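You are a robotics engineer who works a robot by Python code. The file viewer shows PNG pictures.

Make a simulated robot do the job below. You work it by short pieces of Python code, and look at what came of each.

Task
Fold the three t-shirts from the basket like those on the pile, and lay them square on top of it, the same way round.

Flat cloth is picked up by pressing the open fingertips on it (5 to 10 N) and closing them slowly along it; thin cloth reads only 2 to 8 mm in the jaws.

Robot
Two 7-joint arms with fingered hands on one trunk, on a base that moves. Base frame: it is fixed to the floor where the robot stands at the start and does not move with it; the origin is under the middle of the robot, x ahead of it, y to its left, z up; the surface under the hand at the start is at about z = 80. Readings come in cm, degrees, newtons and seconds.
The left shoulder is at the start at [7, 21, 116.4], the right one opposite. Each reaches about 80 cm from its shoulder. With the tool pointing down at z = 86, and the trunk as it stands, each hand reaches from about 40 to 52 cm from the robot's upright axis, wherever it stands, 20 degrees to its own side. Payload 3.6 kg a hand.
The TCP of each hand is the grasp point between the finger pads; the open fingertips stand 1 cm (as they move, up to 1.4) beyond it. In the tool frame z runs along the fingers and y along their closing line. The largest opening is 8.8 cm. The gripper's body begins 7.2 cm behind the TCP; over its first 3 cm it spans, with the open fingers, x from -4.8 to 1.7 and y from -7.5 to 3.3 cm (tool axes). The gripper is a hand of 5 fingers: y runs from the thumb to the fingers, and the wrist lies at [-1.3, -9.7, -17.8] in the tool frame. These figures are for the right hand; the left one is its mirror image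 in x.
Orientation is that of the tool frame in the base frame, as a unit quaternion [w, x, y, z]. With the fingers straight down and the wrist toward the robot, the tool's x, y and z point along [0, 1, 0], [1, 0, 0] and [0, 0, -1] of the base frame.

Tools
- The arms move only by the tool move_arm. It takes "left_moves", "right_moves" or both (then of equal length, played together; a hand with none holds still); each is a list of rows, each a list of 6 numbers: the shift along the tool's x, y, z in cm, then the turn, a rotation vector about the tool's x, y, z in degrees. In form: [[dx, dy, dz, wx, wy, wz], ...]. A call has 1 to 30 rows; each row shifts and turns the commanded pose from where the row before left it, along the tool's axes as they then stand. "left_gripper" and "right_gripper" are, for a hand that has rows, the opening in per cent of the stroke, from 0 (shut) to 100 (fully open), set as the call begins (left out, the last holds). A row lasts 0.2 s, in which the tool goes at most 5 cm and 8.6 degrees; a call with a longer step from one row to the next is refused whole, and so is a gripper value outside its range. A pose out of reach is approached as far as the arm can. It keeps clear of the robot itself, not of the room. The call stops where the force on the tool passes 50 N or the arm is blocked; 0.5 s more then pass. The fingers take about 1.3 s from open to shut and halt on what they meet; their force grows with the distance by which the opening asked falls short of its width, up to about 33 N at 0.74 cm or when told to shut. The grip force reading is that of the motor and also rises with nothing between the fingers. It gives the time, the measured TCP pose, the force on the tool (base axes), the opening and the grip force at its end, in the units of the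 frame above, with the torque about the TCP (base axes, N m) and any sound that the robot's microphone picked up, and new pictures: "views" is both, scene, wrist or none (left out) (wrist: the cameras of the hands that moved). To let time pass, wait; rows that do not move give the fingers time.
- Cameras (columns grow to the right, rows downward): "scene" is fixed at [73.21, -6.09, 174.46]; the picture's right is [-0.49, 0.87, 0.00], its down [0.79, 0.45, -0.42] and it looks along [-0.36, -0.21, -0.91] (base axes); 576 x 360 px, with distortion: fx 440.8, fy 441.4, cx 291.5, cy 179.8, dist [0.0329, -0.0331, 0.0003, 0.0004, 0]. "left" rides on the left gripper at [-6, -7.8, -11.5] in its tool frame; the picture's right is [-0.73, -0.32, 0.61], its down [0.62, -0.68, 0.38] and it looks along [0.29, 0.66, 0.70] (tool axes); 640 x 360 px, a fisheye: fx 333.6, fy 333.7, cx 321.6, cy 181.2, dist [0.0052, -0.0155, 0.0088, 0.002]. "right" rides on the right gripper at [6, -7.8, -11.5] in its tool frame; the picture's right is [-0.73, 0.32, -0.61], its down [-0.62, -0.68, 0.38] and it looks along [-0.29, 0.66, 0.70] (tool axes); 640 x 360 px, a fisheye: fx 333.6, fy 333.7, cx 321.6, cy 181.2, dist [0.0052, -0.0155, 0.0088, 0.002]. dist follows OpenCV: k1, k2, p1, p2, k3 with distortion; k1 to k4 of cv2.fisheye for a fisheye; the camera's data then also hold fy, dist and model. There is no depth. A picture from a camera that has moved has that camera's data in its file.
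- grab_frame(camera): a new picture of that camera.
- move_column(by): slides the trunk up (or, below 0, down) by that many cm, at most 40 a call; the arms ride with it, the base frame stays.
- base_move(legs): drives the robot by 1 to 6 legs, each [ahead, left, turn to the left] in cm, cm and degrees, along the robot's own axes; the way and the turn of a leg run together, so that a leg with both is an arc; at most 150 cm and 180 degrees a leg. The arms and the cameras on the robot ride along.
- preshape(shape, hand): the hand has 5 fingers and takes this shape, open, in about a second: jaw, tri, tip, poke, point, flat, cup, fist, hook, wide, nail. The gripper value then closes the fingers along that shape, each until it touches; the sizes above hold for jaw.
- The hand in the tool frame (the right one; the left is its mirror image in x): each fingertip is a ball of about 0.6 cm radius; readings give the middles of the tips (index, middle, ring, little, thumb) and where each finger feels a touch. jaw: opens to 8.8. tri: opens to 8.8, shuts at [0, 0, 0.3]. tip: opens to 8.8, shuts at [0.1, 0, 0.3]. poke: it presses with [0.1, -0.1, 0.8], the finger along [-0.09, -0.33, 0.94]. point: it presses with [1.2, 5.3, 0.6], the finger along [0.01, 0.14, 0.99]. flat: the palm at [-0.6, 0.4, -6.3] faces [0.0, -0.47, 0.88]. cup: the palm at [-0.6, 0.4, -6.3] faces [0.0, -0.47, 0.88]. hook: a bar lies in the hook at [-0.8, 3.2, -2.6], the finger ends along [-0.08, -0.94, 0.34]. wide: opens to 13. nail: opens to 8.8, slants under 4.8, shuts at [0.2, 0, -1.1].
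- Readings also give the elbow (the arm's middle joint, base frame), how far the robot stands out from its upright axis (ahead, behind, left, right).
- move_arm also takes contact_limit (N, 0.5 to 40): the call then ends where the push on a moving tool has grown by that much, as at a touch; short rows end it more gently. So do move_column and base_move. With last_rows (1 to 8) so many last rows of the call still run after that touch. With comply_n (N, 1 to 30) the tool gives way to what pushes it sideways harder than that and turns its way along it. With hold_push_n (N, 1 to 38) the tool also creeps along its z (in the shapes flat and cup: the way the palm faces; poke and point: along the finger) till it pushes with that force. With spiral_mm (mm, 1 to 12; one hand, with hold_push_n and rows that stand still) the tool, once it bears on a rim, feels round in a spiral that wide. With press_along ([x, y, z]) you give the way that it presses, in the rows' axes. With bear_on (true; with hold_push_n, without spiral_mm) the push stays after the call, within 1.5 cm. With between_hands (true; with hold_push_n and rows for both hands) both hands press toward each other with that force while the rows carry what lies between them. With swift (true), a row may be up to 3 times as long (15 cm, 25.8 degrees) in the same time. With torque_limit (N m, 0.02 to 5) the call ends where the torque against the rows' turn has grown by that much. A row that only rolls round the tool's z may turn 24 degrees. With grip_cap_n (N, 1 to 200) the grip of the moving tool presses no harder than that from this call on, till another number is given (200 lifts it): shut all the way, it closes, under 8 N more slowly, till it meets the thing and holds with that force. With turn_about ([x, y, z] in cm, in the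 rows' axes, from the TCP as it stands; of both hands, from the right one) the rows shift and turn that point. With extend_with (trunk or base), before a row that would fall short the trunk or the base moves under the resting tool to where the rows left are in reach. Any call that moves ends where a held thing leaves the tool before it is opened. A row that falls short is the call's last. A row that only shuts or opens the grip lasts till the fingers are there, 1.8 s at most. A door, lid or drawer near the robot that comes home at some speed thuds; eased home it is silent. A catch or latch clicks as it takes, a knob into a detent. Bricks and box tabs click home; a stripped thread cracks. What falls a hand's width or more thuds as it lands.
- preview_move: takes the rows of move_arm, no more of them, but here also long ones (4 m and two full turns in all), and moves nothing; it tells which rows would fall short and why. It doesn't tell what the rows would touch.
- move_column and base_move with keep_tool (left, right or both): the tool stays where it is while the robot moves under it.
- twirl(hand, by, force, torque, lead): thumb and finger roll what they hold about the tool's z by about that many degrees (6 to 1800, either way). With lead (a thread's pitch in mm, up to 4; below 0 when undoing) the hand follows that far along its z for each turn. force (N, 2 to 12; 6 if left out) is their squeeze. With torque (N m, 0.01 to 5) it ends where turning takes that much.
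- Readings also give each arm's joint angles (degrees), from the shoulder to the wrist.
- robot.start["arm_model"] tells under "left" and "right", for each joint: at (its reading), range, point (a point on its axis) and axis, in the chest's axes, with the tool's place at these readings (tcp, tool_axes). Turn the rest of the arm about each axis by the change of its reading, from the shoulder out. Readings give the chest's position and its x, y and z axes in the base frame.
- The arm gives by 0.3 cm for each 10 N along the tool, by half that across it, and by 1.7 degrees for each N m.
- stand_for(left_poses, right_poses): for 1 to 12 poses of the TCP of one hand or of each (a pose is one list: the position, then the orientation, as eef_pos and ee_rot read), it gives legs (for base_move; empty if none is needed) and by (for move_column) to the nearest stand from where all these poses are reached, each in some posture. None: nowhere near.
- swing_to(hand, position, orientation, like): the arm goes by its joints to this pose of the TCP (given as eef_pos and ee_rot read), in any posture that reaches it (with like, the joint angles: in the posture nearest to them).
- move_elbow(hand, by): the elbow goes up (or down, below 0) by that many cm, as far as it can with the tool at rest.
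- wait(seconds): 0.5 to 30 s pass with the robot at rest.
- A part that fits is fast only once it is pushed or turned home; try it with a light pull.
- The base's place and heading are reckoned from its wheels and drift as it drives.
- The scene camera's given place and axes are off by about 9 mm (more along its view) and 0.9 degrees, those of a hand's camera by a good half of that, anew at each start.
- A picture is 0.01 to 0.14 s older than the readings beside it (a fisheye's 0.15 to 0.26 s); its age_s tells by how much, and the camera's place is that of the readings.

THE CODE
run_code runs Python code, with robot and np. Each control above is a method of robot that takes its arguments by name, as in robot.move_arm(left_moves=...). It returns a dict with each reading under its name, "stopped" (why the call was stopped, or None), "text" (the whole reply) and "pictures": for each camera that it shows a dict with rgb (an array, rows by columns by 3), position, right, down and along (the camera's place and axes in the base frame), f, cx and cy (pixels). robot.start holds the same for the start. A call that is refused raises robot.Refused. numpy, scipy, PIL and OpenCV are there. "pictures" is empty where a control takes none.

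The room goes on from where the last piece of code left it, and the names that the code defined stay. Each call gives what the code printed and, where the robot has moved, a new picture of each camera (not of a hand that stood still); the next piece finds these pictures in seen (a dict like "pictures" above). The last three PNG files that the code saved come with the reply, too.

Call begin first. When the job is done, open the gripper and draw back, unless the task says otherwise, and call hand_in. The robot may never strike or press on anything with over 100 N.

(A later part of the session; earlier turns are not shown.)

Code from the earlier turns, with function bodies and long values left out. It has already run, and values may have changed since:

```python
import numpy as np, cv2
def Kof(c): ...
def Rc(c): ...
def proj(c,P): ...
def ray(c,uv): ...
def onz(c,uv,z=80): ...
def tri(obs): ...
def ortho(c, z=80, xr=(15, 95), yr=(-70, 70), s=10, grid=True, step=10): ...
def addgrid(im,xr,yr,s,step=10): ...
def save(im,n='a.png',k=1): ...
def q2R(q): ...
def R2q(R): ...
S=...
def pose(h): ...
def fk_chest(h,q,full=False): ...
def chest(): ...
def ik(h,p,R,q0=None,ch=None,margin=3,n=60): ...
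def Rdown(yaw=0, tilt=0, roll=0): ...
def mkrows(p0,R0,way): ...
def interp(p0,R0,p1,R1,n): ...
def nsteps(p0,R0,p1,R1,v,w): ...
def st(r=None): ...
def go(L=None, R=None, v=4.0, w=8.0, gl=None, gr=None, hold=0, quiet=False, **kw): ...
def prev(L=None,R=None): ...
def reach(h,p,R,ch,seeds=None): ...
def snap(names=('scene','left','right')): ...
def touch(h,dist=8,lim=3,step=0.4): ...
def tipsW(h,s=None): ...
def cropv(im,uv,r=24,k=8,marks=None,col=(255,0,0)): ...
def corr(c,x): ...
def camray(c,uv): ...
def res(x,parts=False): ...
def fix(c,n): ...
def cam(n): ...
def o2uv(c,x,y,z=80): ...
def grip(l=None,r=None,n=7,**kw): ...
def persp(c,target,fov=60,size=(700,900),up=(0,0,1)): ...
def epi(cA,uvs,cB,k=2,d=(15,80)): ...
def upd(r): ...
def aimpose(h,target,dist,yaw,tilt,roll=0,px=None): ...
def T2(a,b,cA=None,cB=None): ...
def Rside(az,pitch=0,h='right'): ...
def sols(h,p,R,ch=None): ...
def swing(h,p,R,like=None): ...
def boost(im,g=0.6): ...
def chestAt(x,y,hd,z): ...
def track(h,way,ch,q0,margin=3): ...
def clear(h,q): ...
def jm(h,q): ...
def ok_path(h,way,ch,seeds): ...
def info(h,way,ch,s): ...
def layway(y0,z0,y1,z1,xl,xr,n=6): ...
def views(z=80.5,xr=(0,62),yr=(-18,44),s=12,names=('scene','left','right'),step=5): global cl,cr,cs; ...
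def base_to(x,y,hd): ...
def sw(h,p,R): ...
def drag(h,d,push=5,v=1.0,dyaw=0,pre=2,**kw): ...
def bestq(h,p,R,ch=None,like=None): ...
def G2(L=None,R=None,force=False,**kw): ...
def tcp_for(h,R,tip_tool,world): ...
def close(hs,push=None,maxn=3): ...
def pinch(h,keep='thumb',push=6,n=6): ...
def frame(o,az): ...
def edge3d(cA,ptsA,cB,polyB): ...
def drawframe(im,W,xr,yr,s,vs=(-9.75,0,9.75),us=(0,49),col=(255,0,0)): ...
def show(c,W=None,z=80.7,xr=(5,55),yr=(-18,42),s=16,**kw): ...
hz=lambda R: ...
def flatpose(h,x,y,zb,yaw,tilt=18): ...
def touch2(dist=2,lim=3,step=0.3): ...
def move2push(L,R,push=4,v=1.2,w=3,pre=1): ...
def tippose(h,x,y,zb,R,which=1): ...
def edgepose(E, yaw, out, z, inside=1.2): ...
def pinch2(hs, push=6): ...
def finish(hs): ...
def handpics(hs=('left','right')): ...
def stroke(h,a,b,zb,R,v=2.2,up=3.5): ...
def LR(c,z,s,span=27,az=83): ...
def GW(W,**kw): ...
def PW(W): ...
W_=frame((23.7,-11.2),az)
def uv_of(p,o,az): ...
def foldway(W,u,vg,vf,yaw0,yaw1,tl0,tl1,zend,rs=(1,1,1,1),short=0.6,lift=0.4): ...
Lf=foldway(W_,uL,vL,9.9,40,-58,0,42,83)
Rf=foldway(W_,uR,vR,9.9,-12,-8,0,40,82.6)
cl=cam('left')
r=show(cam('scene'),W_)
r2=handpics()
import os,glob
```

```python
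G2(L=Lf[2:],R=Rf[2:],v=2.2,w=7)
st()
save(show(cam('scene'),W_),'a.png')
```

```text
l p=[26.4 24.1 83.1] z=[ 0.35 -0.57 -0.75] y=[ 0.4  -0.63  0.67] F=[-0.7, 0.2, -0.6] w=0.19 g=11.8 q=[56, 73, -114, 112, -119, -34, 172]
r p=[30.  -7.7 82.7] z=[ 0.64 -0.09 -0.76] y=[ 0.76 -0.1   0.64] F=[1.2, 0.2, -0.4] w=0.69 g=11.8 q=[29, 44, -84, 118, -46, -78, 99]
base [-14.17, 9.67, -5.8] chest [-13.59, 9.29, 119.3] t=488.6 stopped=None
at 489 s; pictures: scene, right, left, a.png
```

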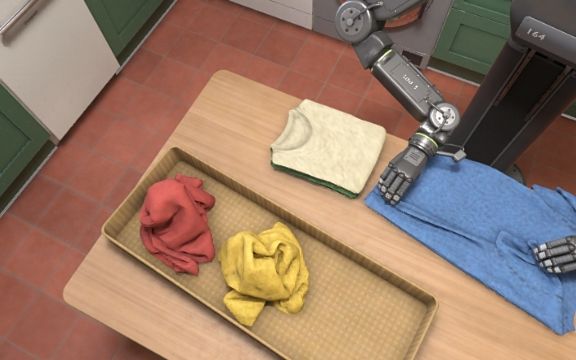

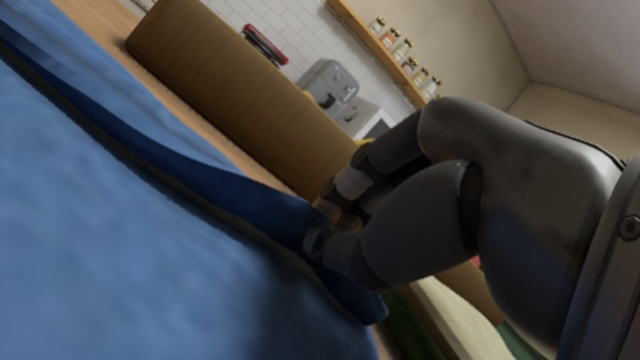

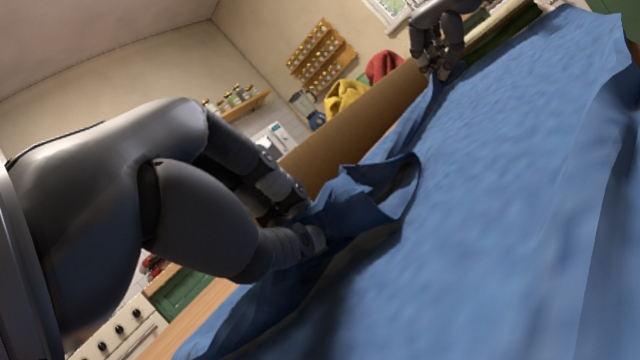

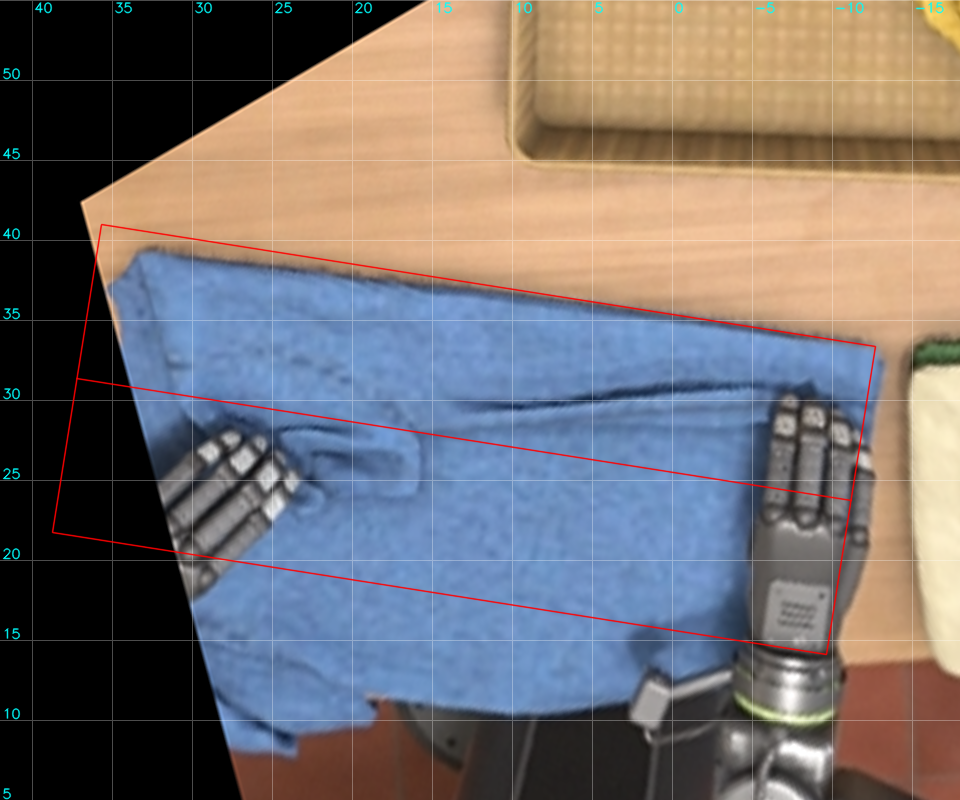

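```python
grip(l=30,r=30,n=4)
pl,Rl=pose('left'); pr,Rr=pose('right')
dl=-Rl[:,2].copy(); dl[2]=0; dl/=np.linalg.norm(dl)
dr=-Rr[:,2].copy(); dr[2]=0; dr/=np.linalg.norm(dr)
G2(L=[(pl+dl*3.5+[0,0,0.7],Rl),(pl+dl*4+[0,0,8],Rl)],R=[(pr+dr*3.5+[0,0,0.7],Rr),(pr+dr*4+[0,0,8],Rr)],v=1.8)
st()
save(show(cam('scene'),W_),'a.png')
```

```text
Traceback (most recent call last):
  File "code119", line 5, in <module>
    G2(L=[(pl+dl*3.5+[0,0,0.7],Rl),(pl+dl*4+[0,0,8],Rl)],R=[(pr+dr*3.5+[0,0,0.7],Rr),(pr+dr*4+[0,0,8],Rr)],v=1.8)
    ~~^^^^^^^^^^^^^^^^^^^^^^^^^^^^^^^^^^^^^^^^^^^^^^^^^^^^^^^^^^^^^^^^^^^^^^^^^^^^^^^^^^^^^^^^^^^^^^^^^^^^^^^^^^^
  File "code50", line 25, in G2
    if not tx.startswith('every') and not force: raise RuntimeError('\n'.join(l for l in tx.split('\n') if 'fingertips' not in l))
                                                 ^^^^^^^^^^^^^^^^^^^^^^^^^^^^^^^^^^^^^^^^^^^^^^^^^^^^^^^^^^^^^^^^^^^^^^^^^^^^^^^^^
RuntimeError: left hand would fall short: row 2 (row 2: joint 3, 7 at its end (1 is at the shoulder); short by 5.0 cm and 0.0 degrees; another posture of the arm reaches the last pose; with extend_with the robot looks for a place from which the rows are in reach)
at 490 s; pictures: scene, right, left
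```

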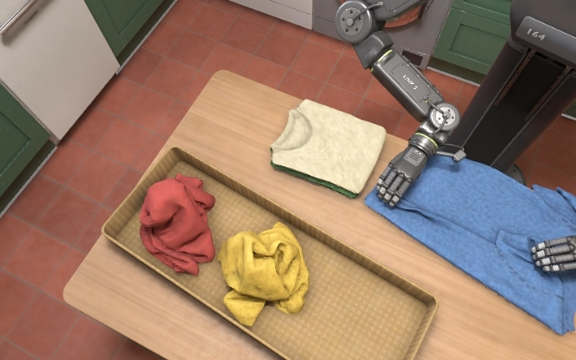

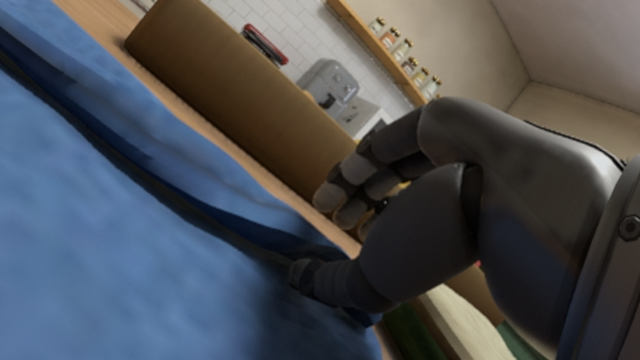

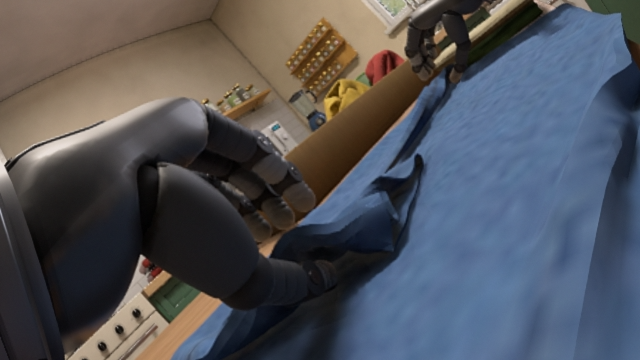

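```python
G2(L=[(pl+dl*3.5+[0,0,0.7],Rl)],R=[(pr+dr*3.5+[0,0,0.7],Rr)],v=1.8)
upd(robot.move_column(by=15))
st()
save(show(cam('scene'),W_),'a.png')
```

```text
l p=[24.5 27.  98.8] z=[ 0.35 -0.57 -0.74] y=[ 0.4  -0.63  0.67] F=[-0.5, -0.6, 0.1] w=2.77 g=0.1 q=[74, 76, -137, 113, -119, -41, 172]
r p=[26.5 -7.1 98.3] z=[ 0.64 -0.09 -0.76] y=[ 0.76 -0.1   0.64] F=[-0.4, 0.0, 0.2] w=2.71 g=0.0 q=[19, 44, -78, 123, -52, -78, 94]
base [-14.17, 9.67, -5.8] chest [-13.68, 9.38, 134.29] t=493.4 stopped=None
at 493 s; pictures: scene, right, left, a.png
```

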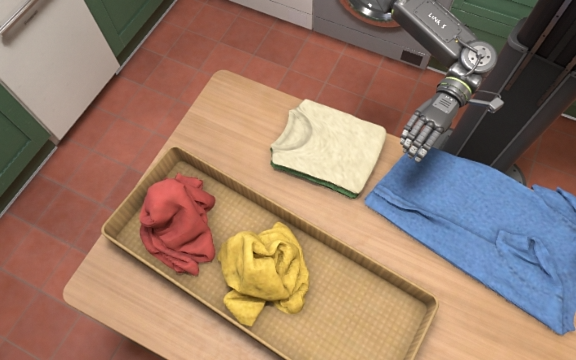

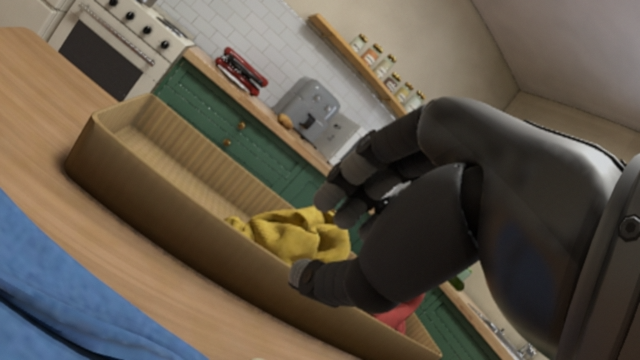

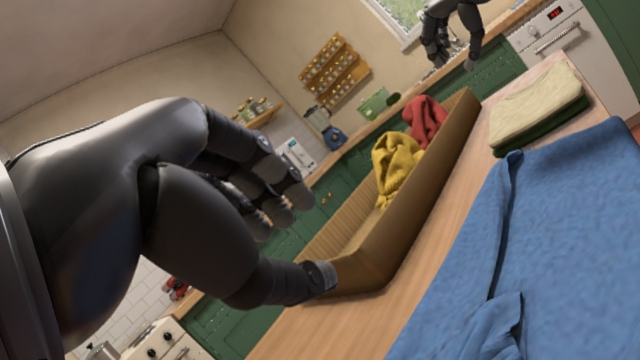

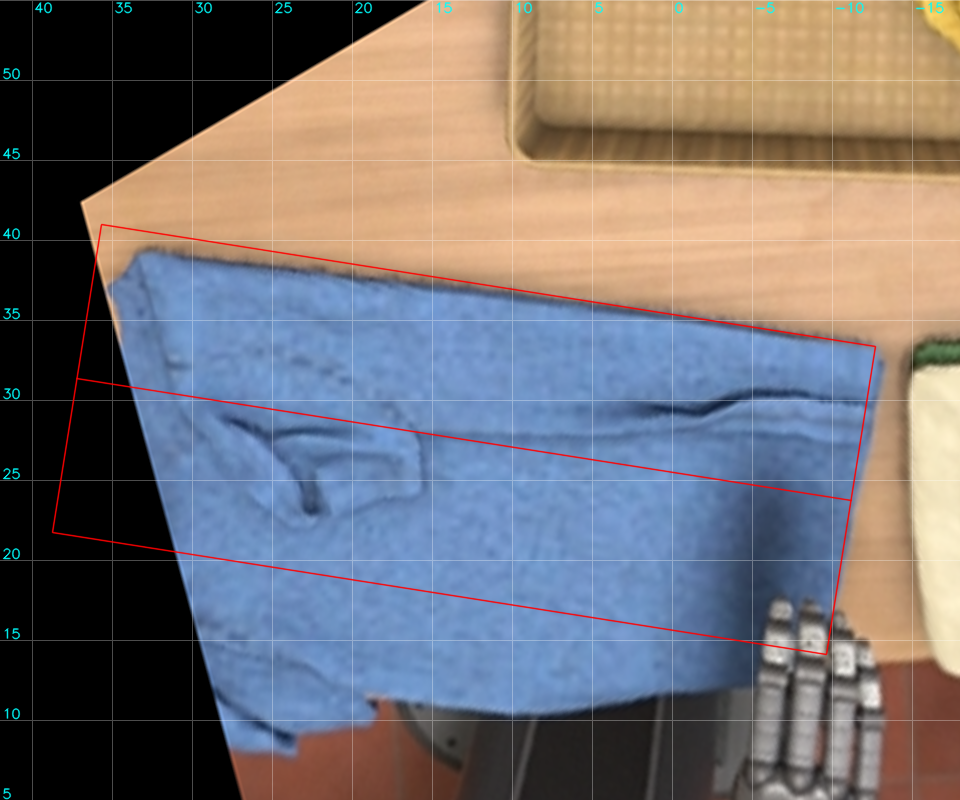

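```python
base_to(-17,13,-5)
grip(l=0,r=0,n=3,grip_cap_n=8)
print(W_(38,6.3,90),W_(6,6.8,90))
sw('left',W_(38,6.3,99),Rdown(0,0))
sw('right',W_(6,6.8,99),Rdown(0,0))
st()
for z in (122,120,118):
    print(z)
    ch=np.array(S['chest'][:3]) if 'chest' in S else None
print([k for k in S.keys()])
```

```text
[35.86694622 25.34661981 90.        ] [31.35488751 -6.33762432 90.        ]
l p=[36.  25.4 99. ] z=[ 0. -0. -1.] y=[ 1.  0. -0.] F=[0.1, -0.8, 0.3] w=0.00 g=8.2 q=[51, 48, -75, 111, 25, -72, 74]
r p=[31.3 -6.4 98.8] z=[-0. -0. -1.] y=[ 1. -0. -0.] F=[-0.2, -0.3, -0.2] w=0.01 g=8.1 q=[50, 48, -75, 114, 26, -69, 67]
base [-17.02, 12.86, -4.9] chest [-16.5, 12.64, 134.34] t=502.5 stopped=None
122
120
118
['stopped', 'text', 'clock', 'left_eef_pos', 'left_ee_rot', 'left_contact_force', 'left_ft_torque', 'left_gripper_width', 'left_grasp_force', 'left_shape', 'left_fingertips', 'left_joint angles', 'left_elbow', 'right_eef_pos', 'right_ee_rot', 'right_contact_force', 'right_ft_torque', 'right_gripper_width', 'right_grasp_force', 'right_shape', 'right_fingertips', 'right_joint angles', 'right_elbow', 'trunk travel left (down, up)', 'robot x, y, heading', 'stands out', 'chest position', 'chest axes', 'pictures', 'arm_model', 'left hand out of reach, approached as far as the arm can', "left joints allow a turn about the tool's z of", "right joints allow a turn about the tool's z of", 'stopped in row 16 (left hand)', 'stopped in row 16 (right hand)', 'left_mean force', 'right_mean force', 'right hand out of reach, approached as far as the arm can', 'stopped in row 6 (right hand)', 'stopped in row 4 (right hand)', 'stopped in row 5 (right hand)', 'stopped in row 6 (left hand)', 'stopped in row 5 (left hand)', 'stopped in row 3 (left hand)', 'stops so far', 'stopped in row 2 (left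 hand)']
at 503 s; pictures: scene, right, left
```

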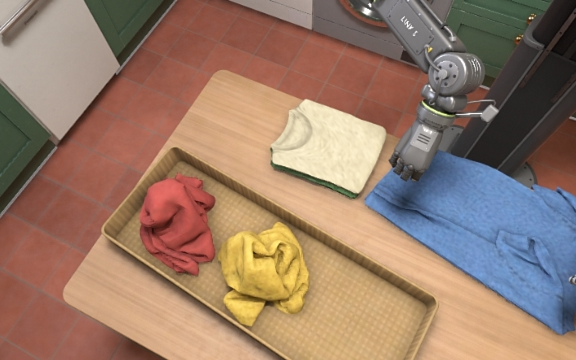

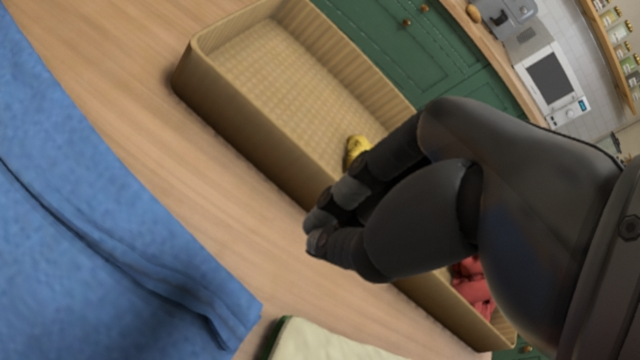

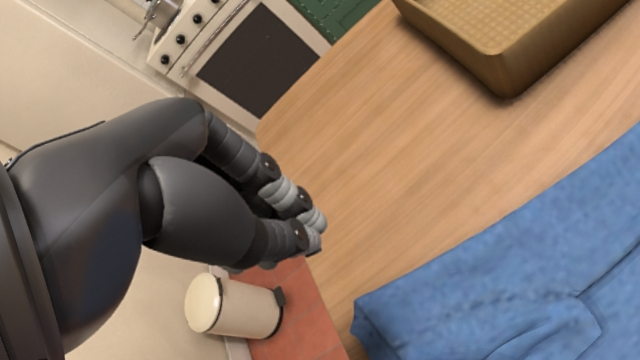

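```python
upd(robot.move_column(by=-15.3))
touch2(dist=3.5)
st()
pl,Rl=pose('left'); pr,Rr=pose('right')
tl=pl+[6.5,0.3,0]; tr=pr+[8.3,0.3,0]
print(prev(L=[(tl,Rl)],R=[(tr,Rr)]).split('fingertips')[0][:300])
```

```text
l p=[35.8 25.3 81.3] z=[ 0. -0. -1.] y=[ 1.  0. -0.] F=[0.6, -0.1, 0.8] w=0.00 g=7.9 q=[48, 46, -75, 108, 22, -70, 74]
r p=[31.1 -6.5 81.3] z=[-0. -0. -1.] y=[ 1. -0. -0.] F=[-0.2, -0.1, 1.7] w=0.01 g=8.1 q=[48, 47, -77, 111, 23, -66, 68]
base [-17.02, 12.86, -4.9] chest [-16.53, 12.67, 119.16] t=512.3 stopped=stopped in row 10 (right hand): the force on the tool changed by as much as was asked; the commanded pose now lies on the row's line, as far along as the tool got
every row is in reach
left
at 512 s; pictures: scene, right, left
```

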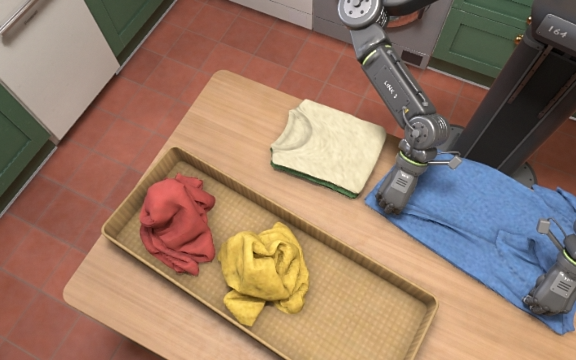

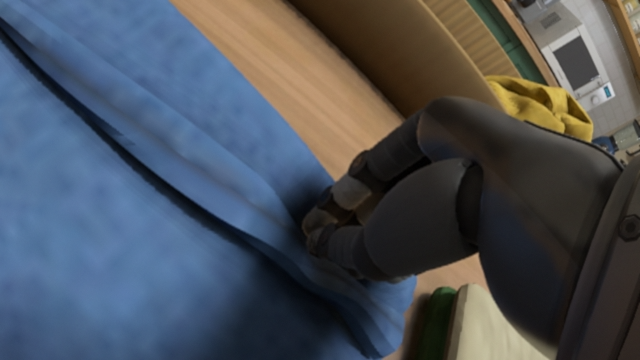

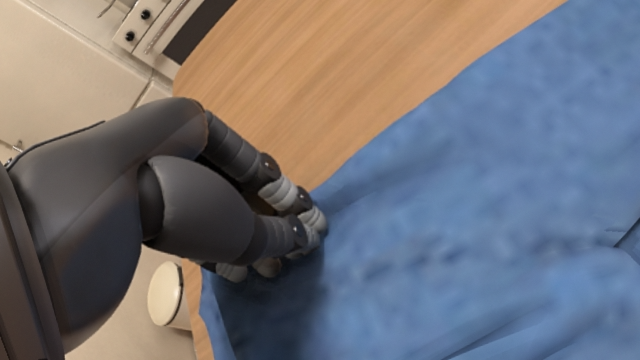

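```python
move2push((tl,Rl),(tr,Rr),push=4,v=1.0)
st()
pl,Rl=pose('left'); pr,Rr=pose('right')
G2(L=[(pl+[0,0,2],Rl),(pl+[-2,4,12],Rl)],R=[(pr+[0,0,2],Rr),(pr+[-3,-8,14],Rr)],v=2.5)
W_=frame((32.1,-11.0),83.6)
save(show(cam('scene'),W_),'a.png')
```

```text
l p=[42.4 25.6 81.2] z=[-0. -0. -1.] y=[ 1.  0. -0.] F=[-1.3, -0.3, 3.8] w=0.00 g=7.9 q=[52, 40, -73, 93, 28, -64, 65]
r p=[39.6 -6.1 81.2] z=[-0. -0. -1.] y=[ 1. -0. -0.] F=[-1.4, -0.6, 3.3] w=0.01 g=8.0 q=[53, 37, -75, 91, 30, -60, 58]
base [-17.02, 12.86, -4.9] chest [-16.54, 12.64, 119.11] t=514.9 stopped=None
at 518 s; pictures: scene, right, left, a.png
```

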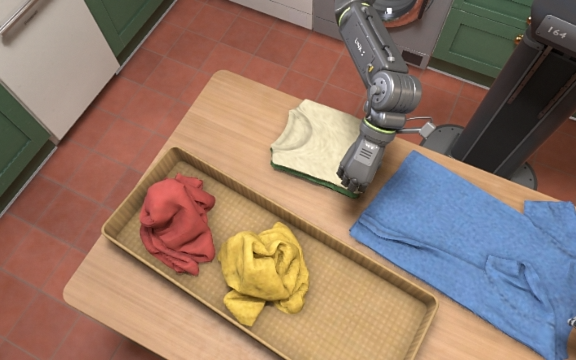

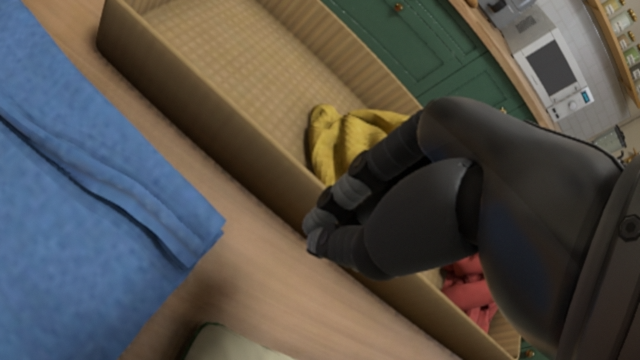

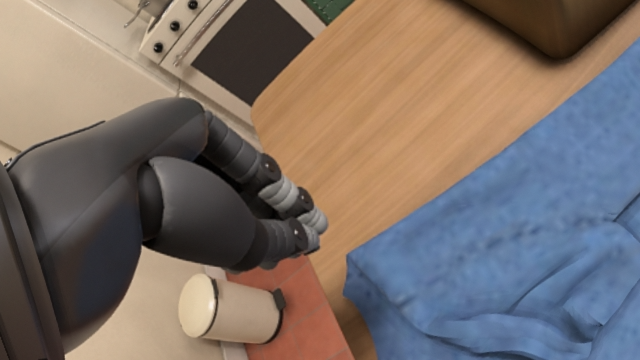

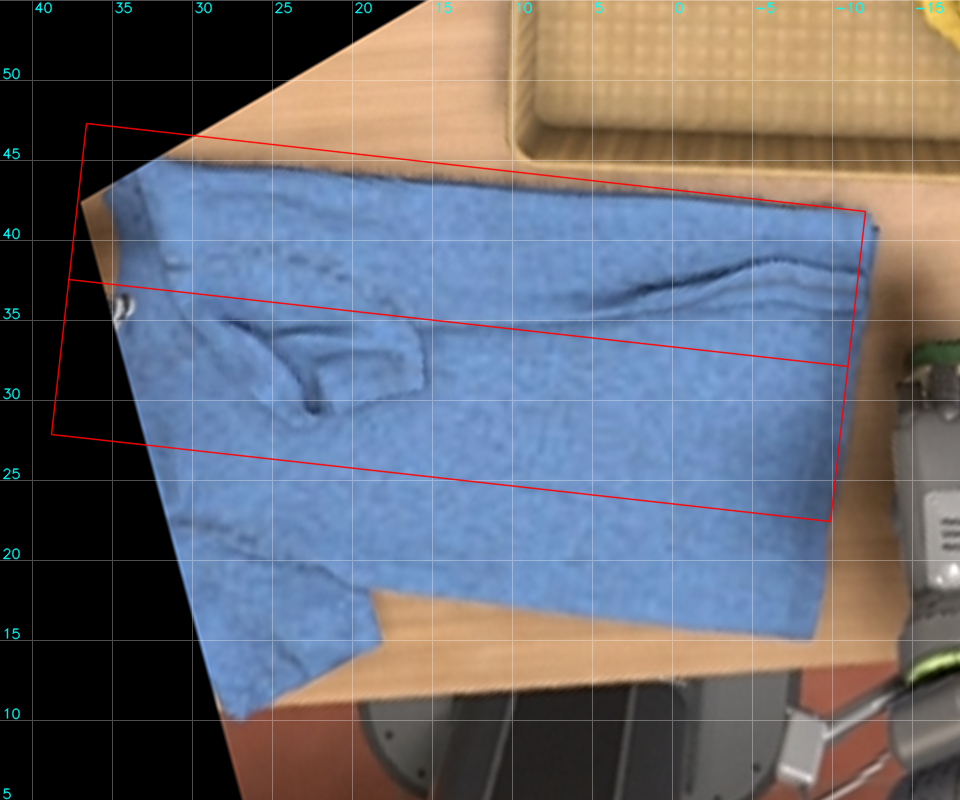

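```python
upd(robot.move_column(by=12))
p,R=aimpose('left',(27,27,80.5),38,0,-10)
print(p,R[:,2])
sw('left',p,R)
st()
cl=cam('left')
save(show(cl,W_,xr=(3,53),yr=(-5,45)),'a.png')
```

```text
[ 21.14856687  32.78794554 104.65753246] [-0.17364818  0.         -0.98480775]
Traceback (most recent call last):
  File "code124", line 4, in <module>
    sw('left',p,R)
    ~~^^^^^^^^^^^^
  File "code47", line 17, in sw
    q=bestq(h,p,R); return swing(h,p,R,q)
                           ~~~~~^^^^^^^^^
  File "code35", line 5, in swing
    return upd(robot.swing_to(**a))
               ~~~~~~~~~~~~~~^^^^^
Refused: it found no way there; nothing moved
at 522 s; pictures: scene, right, left
```

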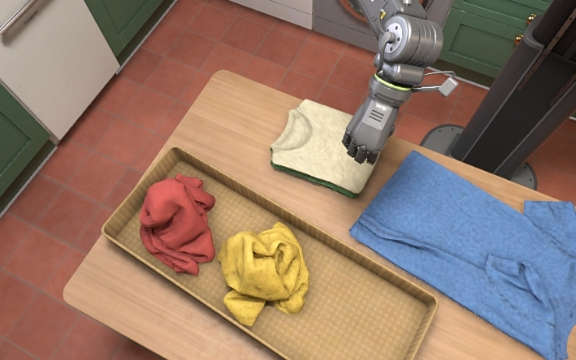

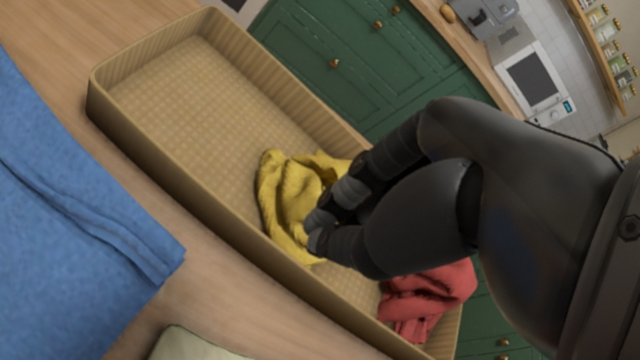

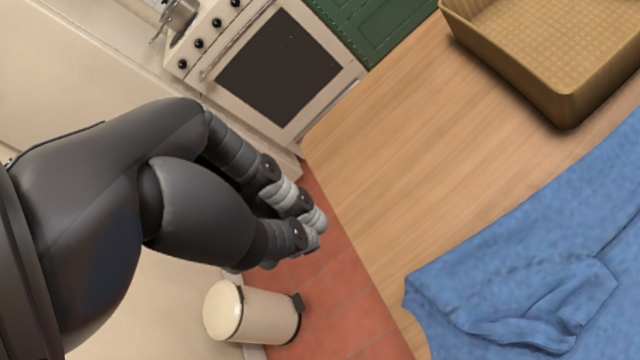

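```python
st()
for yaw,tilt,d in [(0,0,36),(20,0,36),(0,5,36),(-20,0,36),(20,-8,34)]:
    p,R=aimpose('left',(27,28,80.5),d,yaw,tilt)
    tx=prev(L=[(p,R)])
    print(yaw,tilt,d,np.round(p,1),tx.split('\n')[0][:150])
```

```text
l p=[ 40.4  29.5 105.1] z=[ 0. -0. -1.] y=[ 1.  0. -0.] F=[0.2, -1.1, -1.1] w=0.00 g=6.9 q=[60, 52, -67, 110, 41, -75, 61]
r p=[ 36.6 -13.9 107.1] z=[-0. -0. -1.] y=[ 1. -0. -0.] F=[-0.5, 0.8, 0.6] w=0.01 g=7.7 q=[63, 55, -68, 109, 48, -69, 50]
base [-17.02, 12.86, -4.9] chest [-16.47, 12.53, 131.02] t=521.7 stopped=None
0 0 36 [ 18.   33.8 101.5] left hand would fall short: row 1 (row 1: joint 4 at its end (1 is at the shoulder); short by 5.4 cm and 0.0 degrees; the last pose is in reach with t
20 0 36 [ 16.5  30.4 101.5] left hand would fall short: row 1 (row 1: joint 4, 6 at its end (1 is at the shoulder); short by 6.4 cm and 5.0 degrees; the last pose is in reach wit
0 5 36 [ 16.2  33.8 100.7] left hand would fall short: row 1 (row 1: joint 4 at its end (1 is at the shoulder); short by 7.8 cm and 2.0 degrees; the last pose is in reach with t
-20 0 36 [ 20.5  36.6 101.5] every row is in reach
20 -8 34 [ 20.   31.7 100.7] every row is in reach
at 525 s; pictures: scene
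```

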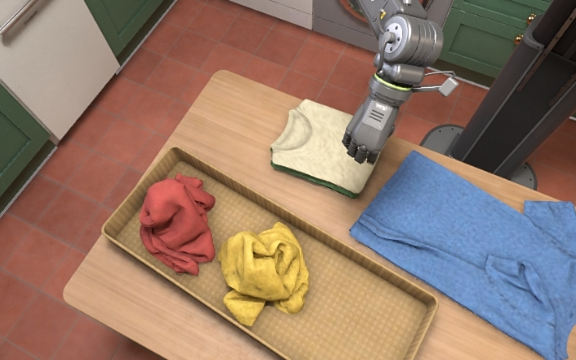

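```python
p,R=aimpose('left',(27,28,80.5),36,-20,0)
G2(L=[(p,R)])
st()
cl=cam('left')
save(show(cl,W_,xr=(3,53),yr=(-5,45)),'a.png')
```

```text
l p=[ 20.4  36.6 101.7] z=[ 0. -0. -1.] y=[ 0.94 -0.34  0.  ] F=[0.5, -0.4, 0.1] w=0.00 g=8.1 q=[40, 92, -72, 144, 30, -46, 60]
r p=[ 36.8 -14.  107.2] z=[-0. -0. -1.] y=[ 1. -0. -0.] F=[0.3, -0.6, 0.3] w=0.01 g=8.0 q=[64, 55, -68, 109, 49, -69, 49]
base [-17.02, 12.86, -4.9] chest [-16.53, 12.72, 131.04] t=529.3 stopped=None
at 530 s; pictures: scene, left, a.png
```

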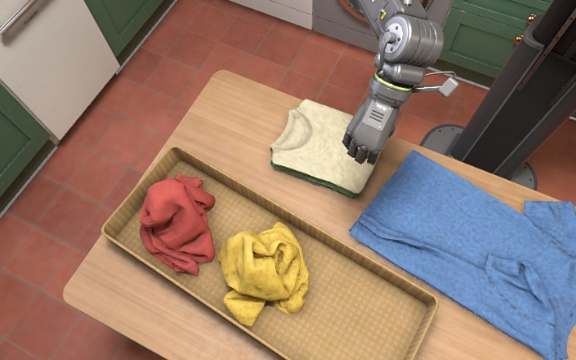

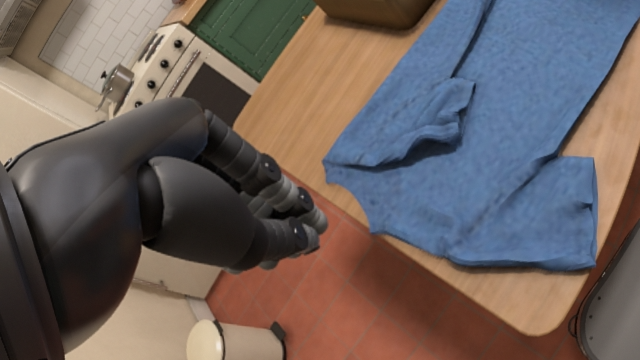

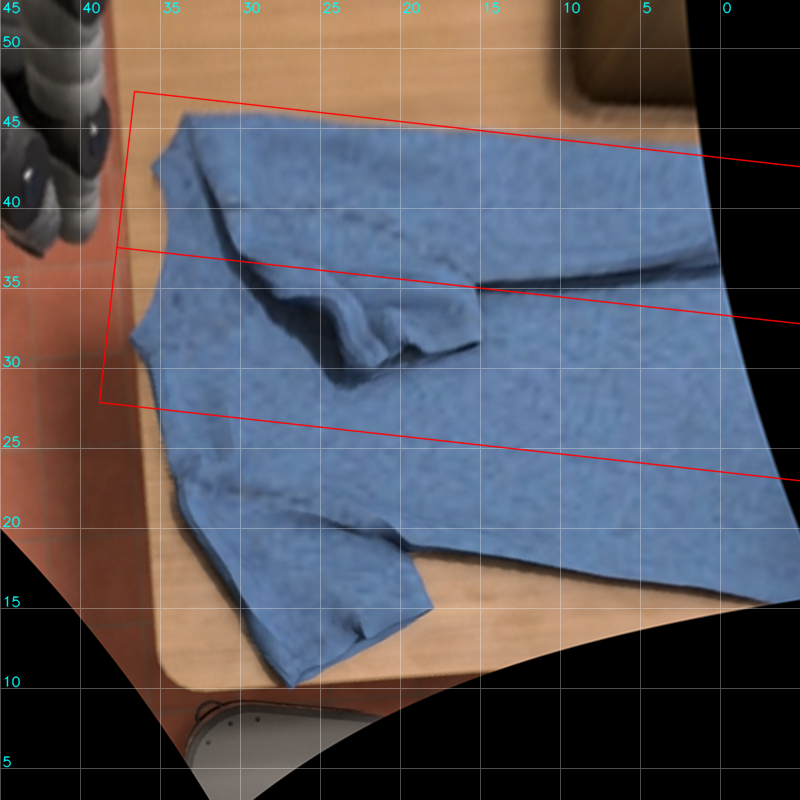

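```python
import dis,io
def sd(f):
    out=[]
    for i in dis.get_instructions(f):
        if i.opname in('RESUME','PUSH_NULL','NOP','CACHE'): continue
        out.append((i.argrepr or i.opname.lower()) if i.opname not in('CALL','BUILD_LIST','BUILD_TUPLE') else i.opname[:7].lower()+str(i.arg))
        if i.opname.startswith('STORE_FAST'): out[-1]='=>'+out[-1]+';'
    print(f.__name__,':',' '.join(out),'\n')
for f in (pinch2,edgepose,foldway,Rdown,flatpose,LR): sd(f)
```

```text
pinch2 : build_map =>a; hs items + NULL|self call0 get_iter to L4 unpack_sequence =>h, k; k 'thumb' bool(==) to L2 -1 to L3 1 S h '_gripper_width' + binary_subscr 1.5 - * 2 / 3.3 / =>s; 0 s 0 0 0 0 build_l6 build_l1 3 * 0.0 build_l1 6 * build_l1 + a, h '_moves' + store_subscr 17 a, h '_gripper' + store_subscr to L1 end_for pop_top upd + NULL robot move_arm () build_map a dict_merge push 12 ('hold_push_n', 'grip_cap_n') build_const_key_map dict_merge call_function_ex call1 pop_top None 

edgepose : out 'thumb' bool(==) to L1 4.4 to L2 -1.8 =>tl; Rdown + NULL yaw, tl call2 =>R; np array + NULL|self np cos + NULL|self np radians + NULL|self yaw call1 call1 np sin + NULL|self np radians + NULL|self yaw call1 call1 0 build_l3 call1 =>d; np array + NULL|self E 0 binary_subscr E 1 binary_subscr z build_l3 call1 d, inside * out 'thumb' bool(==) to L3 1 to L4 -1 * + =>p; p, R build_t2 return_value 

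foldway : abs + NULL vg, vf - call1 =>r; np sign + NULL|self vg, vf - call1 =>sg; build_l0 =>o; zip + NULL (45, 90, 130, 158) rs call2 get_iter to L4 unpack_sequence =>th; =>k; th 180 / =>f; np radians + NULL|self th call1 =>a; o append + NULL|self W u, vf sg, r short f * - * np cos + NULL|self a call1 * k * + max + NULL 80.6 lift + r 0.5 - np sin + NULL|self a call1 * k * + th 100 bool(>) to L2 zend 0.8 + to L3 0 call2 call3 Rdown + NULL yaw0, yaw1 yaw0 - min + NULL 1 f 1.1 * call2 * + tl0, tl1 tl0 - f 1.2 ** * + call2 build_t2 call1 pop_top to L1 end_for pop_top o append + NULL|self W u, vf sg, r short - * - zend call3 Rdown + NULL yaw1, tl1 call2 build_t2 call1 pop_top o return_value 

Rdown : np array + NULL|self build_l0 (0, 1, 0) list_extend build_l0 (1, 0, 0) list_extend build_l0 (0, 0, -1.0) list_extend build_l3 call1 =>R0; Rot from_euler + NULL|self 'z' yaw True ('degrees',) call_kw as_matrix + NULL|self call0 R0 @ Rot from_euler + NULL|self 'x' tilt unary_negative True ('degrees',) call_kw as_matrix + NULL|self call0 @ Rot from_euler + NULL|self 'y' roll True ('degrees',) call_kw as_matrix + NULL|self call0 @ return_value 

flatpose : Rdown + NULL yaw, tilt call2 =>R, h; 'left' bool(==) to L1 1 to L2 -1 =>s; np array + NULL|self 1.0 s * 7.9 -1.62 build_l3 call1 =>tip; np array + NULL|self x, y zb 0.6 + build_l3 call1 R, tip @ - R build_t2 return_value 

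LR : np array + NULL|self np sin + NULL|self np radians + NULL|self az call1 call1 np cos + NULL|self np radians + NULL|self az call1 call1 unary_negative 0 build_l3 call1 =>ev; np array + NULL|self c 0 binary_subscr c 1 binary_subscr z build_l3 call1 =>c; c, ev span * 2 / - Rdown + NULL az 180 - 45 35 s * - call2 build_t2 c, ev span * 2 / + Rdown + NULL az 20 20 s * - -22 call3 build_t2 build_t2 return_value
at 530 s; pictures: none, as the robot has not moved
```

```python
O_=(32.1,-11.1); AZ_=83.8; W_=frame(O_,AZ_)
EL=(13.3,28.9); ER=(15.5,-4.4)
print(uv_of(np.array([*EL,80]),O_,AZ_),uv_of(np.array([*ER,80]),O_,AZ_))
PL=edgepose(EL,-58,'thumb',85); PR=edgepose(ER,-6,'thumb',85)
upd(robot.move_column(by=-4))
print(prev(L=[(PL[0]+[0,0,6],PL[1]),PL],R=[(PR[0]+[0,0,6],PR[1]),PR])[:600])
print(bestq('left',*PL),bestq('right',*PR))
```

```text
(np.float64(37.73565067161939), np.float64(-23.010012350920444)) (np.float64(4.868022153894533), np.float64(-17.226501685170792))
right hand would fall short: row 2 (row 2: joint 3, 6 at its end (1 is at the shoulder); short by 5.1 cm and 1.0 degrees; another posture of the arm reaches the last pose; with extend_with the robot looks for a place from which the rows are in reach)
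left fingertips at the last pose, as now bent (base frame): [[13.7, 27.2, 84.6], [14.8, 28.2, 84.7], [16.0, 28.9, 85.0], [17.2, 29.5, 86.0], [14.1, 27.9, 84.8]]
right fingertips at the last pose, as now bent (base frame): [[17.2, -4.2, 84.7], [16.7, -5.6, 84.7], [16.7, -6.9, 85.0], [16.7, -8.2, 86.0], [16.5, -4.7, 84.9]]
[ 18.23928932  73.33458561 -73.24177292 129.81619553  18.65936234
 -25.52984565  27.44890604] [ 21.96525484  50.98531872 -77.14076186 129.7599363   -9.61235356
 -77.47750757  84.89257926]
at 533 s; pictures: scene, right, left
```

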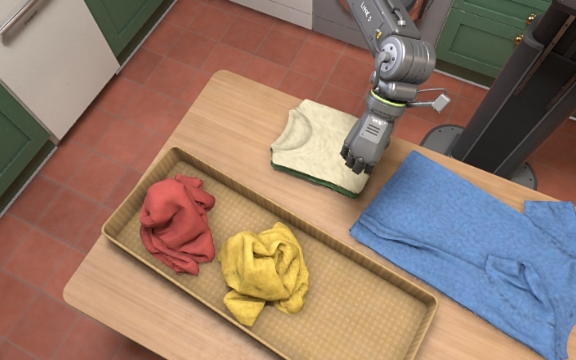

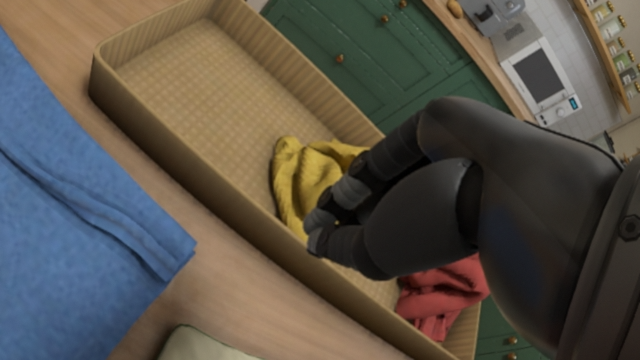

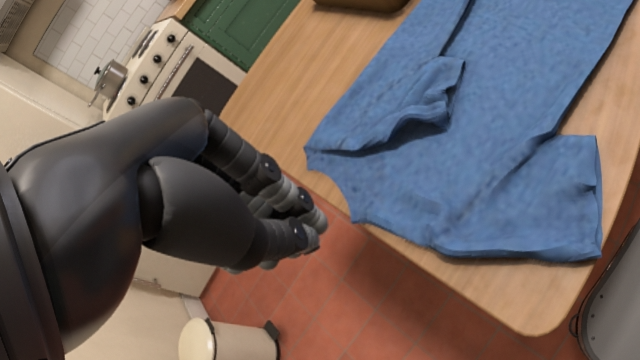

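```python
base_to(-21,13,-5)
sw('right',PR[0]+[0,0,3],PR[1])
sw('left',PL[0]+[0,0,3],PL[1])
grip(l=45,r=45,n=4,grip_cap_n=12)
st()
# planned fold
uL,vL=uv_of(PL[0]+1.25*PL[1][:,1],O_,AZ_); uR,vR=uv_of(PR[0]+1.25*PR[1][:,1],O_,AZ_)
print(uL,vL,uR,vR)
Lf=foldway(W_,uL,vL,-11.2,-58,35,0,-25,83.6)
Rf=foldway(W_,uR,vR,-10.1,-6,-6,0,-40,82.6)
print([np.round(p[0],1) for p in Lf]);print([np.round(p[0],1) for p in Rf])
print(prev(L=[(PL[0]-[0,0,4],PL[1])]+Lf,R=[(PR[0]-[0,0,4],PR[1])]+Rf).split('fingertips')[0])
```

```text
l p=[13.8 27.9 88.1] z=[ 0.04 -0.07 -1.  ] y=[ 0.53 -0.84  0.08] F=[0.6, -0.1, 1.0] w=3.77 g=0.1 q=[28, 74, -74, 130, 35, -28, 18]
r p=[16.6 -4.6 88. ] z=[ 0.07 -0.01 -1.  ] y=[ 0.99 -0.1   0.08] F=[0.1, -0.3, -0.4] w=3.96 g=0.1 q=[32, 50, -78, 129, 0, -79, 83]
base [-20.53, 12.73, -4.9] chest [-20.63, 12.85, 127.18] t=541.6 stopped=None
35.813196427062614 -21.497190035752027 4.876561390093569 -14.780200648681003
[array([17.7, 26.5, 87.9]), array([24.8, 25.7, 90.8]), array([31.1, 25. , 88.5]), array([33.8, 24.7, 84.7]), array([34.5, 24.7, 83.6])]
[array([19.4, -4.8, 84. ]), array([22.6, -5.2, 85.2]), array([25.3, -5.5, 84.2]), array([26.4, -5.6, 83.4]), array([26.6, -5.6, 82.6])]
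every row is in reach
left
at 542 s; pictures: scene, right, left
```

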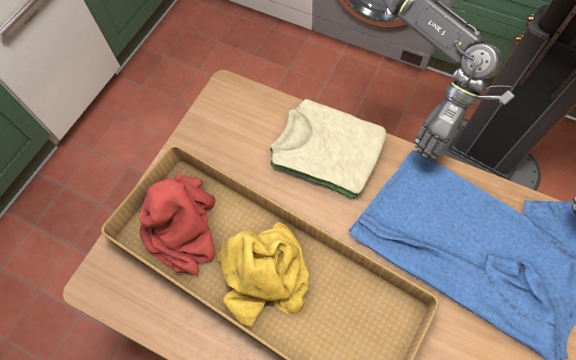

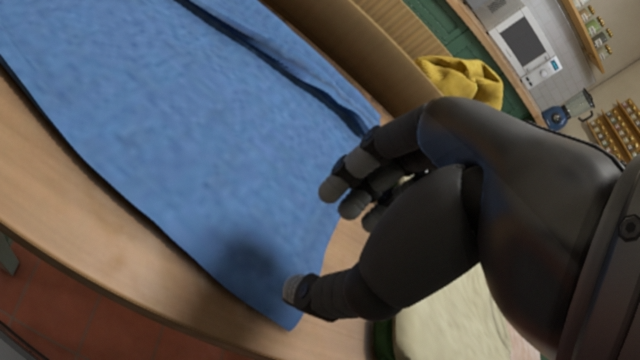

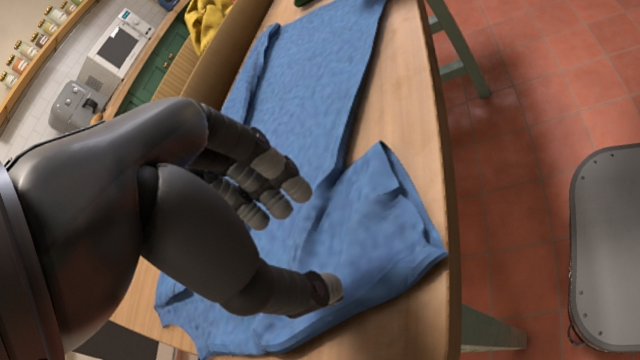

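```python
import cv2
def chk(h,z=80.4,r=9,s=28,c=None,extra=()):
    p,_=pose(h); c=c or cam(h)
    xr=(p[0]-r,p[0]+r); yr=(p[1]-r,p[1]+r)
    im=np.ascontiguousarray(ortho(c,z,xr=xr,yr=yr,s=s,step=2))
    for i,t in enumerate(list(S[h+'_fingertips'])+list(extra)):
        u=int((yr[1]-t[1])*s); v=int((xr[1]-t[0])*s)
        cv2.circle(im,(u,v),int(0.6*s),(255,0,0) if i==4 else (255,255,0),2)
    return im
save(np.hstack([chk('left'),chk('right')]),'a.png')
```

```text
at 542 s; pictures: a.png
```

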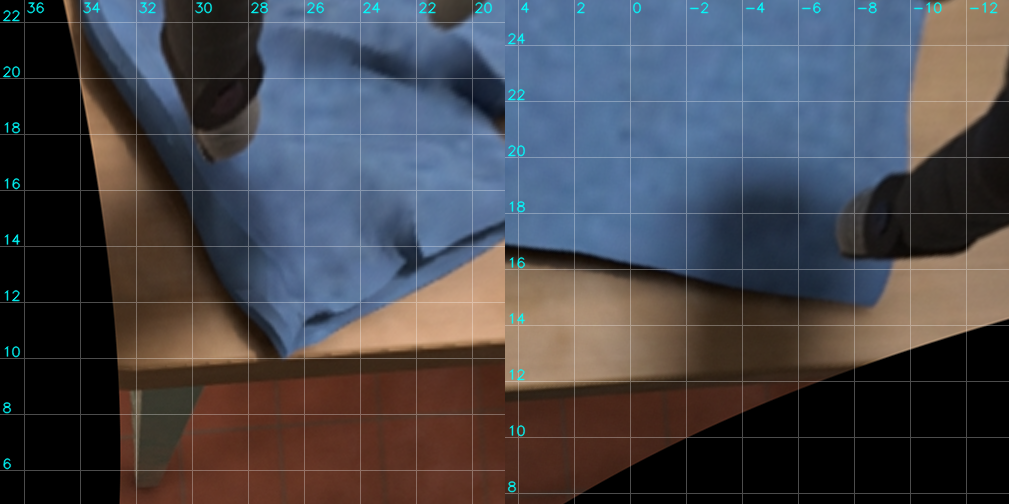

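```python
def tipsw(h):
    p,R=pose(h); return np.array([p+R@np.array(t) for t in S[h+'_fingertips']])
def chk(h,z=80.4,r=9,s=28,c=None):
    p,_=pose(h); c=c or cam(h)
    xr=(p[0]-r,p[0]+r); yr=(p[1]-r,p[1]+r)
    im=np.ascontiguousarray(ortho(c,z,xr=xr,yr=yr,s=s,step=2))
    for i,t in enumerate(tipsw(h)):
        u=int((yr[1]-t[1])*s); v=int((xr[1]-t[0])*s)
        cv2.circle(im,(u,v),int(0.6*s),(255,0,0) if i==4 else (255,255,0),2)
    return im
PR=edgepose((15.3,-4.2),-6,'thumb',82.4); PL=edgepose(EL,-58,'thumb',82.4)
G2(L=[PL],R=[PR],v=2.5)
touch2(dist=2.4)
st()
print(np.round(tipsw('left'),1),np.round(tipsw('right'),1))
save(np.hstack([chk('left'),chk('right')]),'a.png')
```

```text
l p=[14.1 27.9 81.1] z=[ 0.04 -0.07 -1.  ] y=[ 0.53 -0.84  0.08] F=[-0.1, 0.4, 0.6] w=3.82 g=0.0 q=[23, 66, -75, 117, 30, -21, 17]
r p=[16.6 -4.2 81.1] z=[ 0.07 -0.01 -1.  ] y=[ 0.99 -0.11  0.07] F=[-0.5, -0.6, 0.6] w=3.99 g=0.1 q=[27, 46, -80, 118, -8, -71, 86]
base [-20.53, 12.73, -4.9] chest [-20.63, 12.84, 127.17] t=547.0 stopped=stopped in row 6 (right hand): the force on the tool changed by as much as was asked; the commanded pose now lies on the row's line, as far along as the tool got
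[[15.  25.5 80.9]
 [16.4 26.2 80.8]
 [17.5 26.9 81.3]
 [18.6 27.5 82.3]
 [12.8 30.1 80.6]] [[19.2 -4.  81. ]
 [19.1 -5.4 81. ]
 [19.  -6.8 81.3]
 [18.9 -8.1 82.3]
 [13.9 -3.9 80.7]]
at 547 s; pictures: scene, right, left, a.png
```

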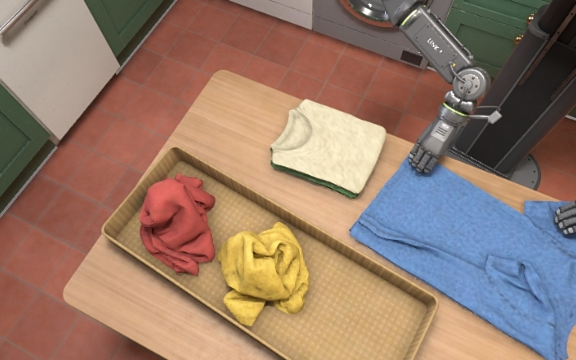

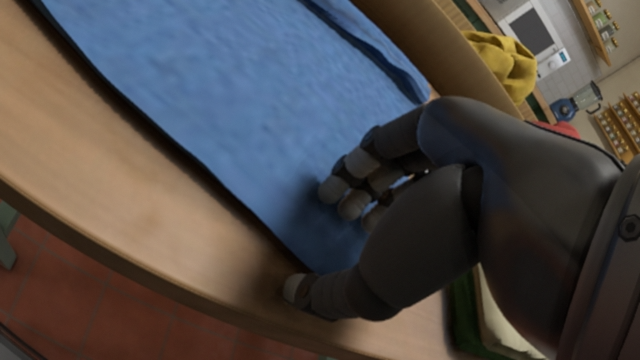

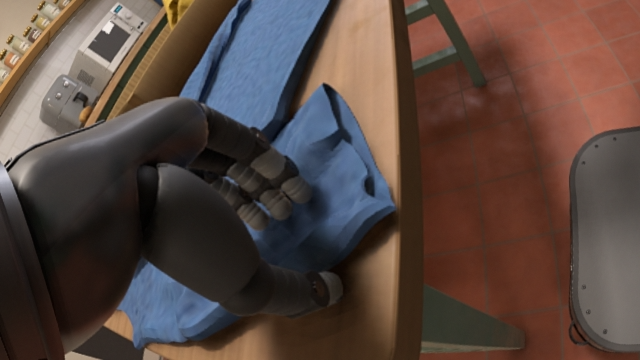

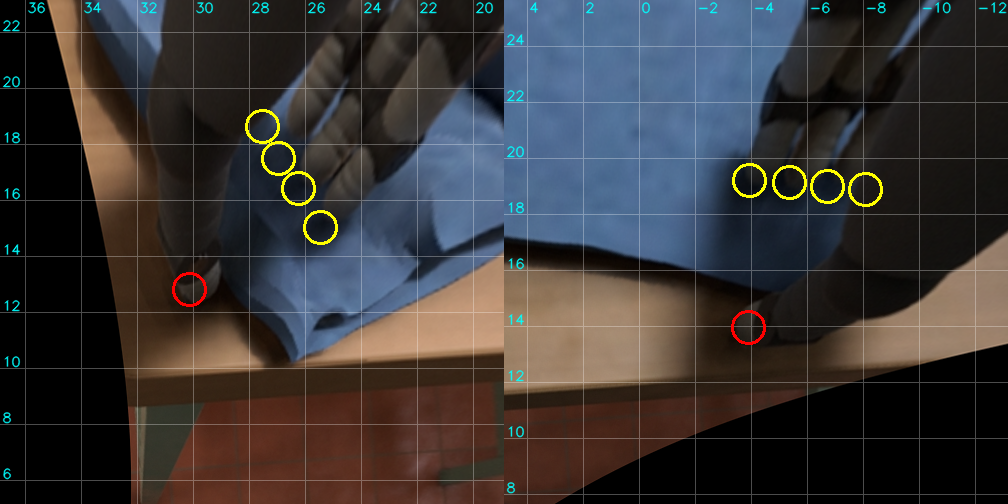

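```python
pinch2({'left':'fingers','right':'fingers'})
st()
h1=handpics()
finish(['left','right'])
pl,Rl=pose('left'); pr,Rr=pose('right')
go(L=[(pl+[0.3,0,2.5],Rl)],R=[(pr+[0.2,0,1.8],Rr)],v=0.6)
st()
save(np.vstack([h1,handpics()]),'a.png')
```

```text
l p=[14.6 27.  81.1] z=[ 0.04 -0.07 -1.  ] y=[ 0.53 -0.84  0.08] F=[0.9, -0.1, 1.0] w=1.37 g=6.3 q=[24, 64, -75, 116, 30, -22, 17]
r p=[17.8 -4.3 81. ] z=[ 0.07 -0.01 -1.  ] y=[ 0.99 -0.11  0.07] F=[-0.5, 0.8, 2.3] w=1.31 g=5.2 q=[28, 45, -79, 115, -6, -70, 85]
base [-20.53, 12.73, -4.9] chest [-20.66, 12.85, 127.19] t=548.5 stopped=None
l p=[15.  26.9 83.4] z=[ 0.04 -0.07 -1.  ] y=[ 0.53 -0.84  0.08] F=[-0.4, 0.2, -0.7] w=0.37 g=12.2 q=[26, 67, -75, 121, 33, -25, 16]
r p=[18.1 -4.5 82.6] z=[ 0.07 -0.01 -1.  ] y=[ 0.99 -0.11  0.07] F=[-0.7, -0.3, 1.3] w=0.53 g=12.6 q=[28, 46, -78, 118, -4, -72, 84]
base [-20.53, 12.73, -4.9] chest [-20.62, 12.85, 127.18] t=551.8 stopped=None
at 552 s; pictures: scene, right, left, a.png
```

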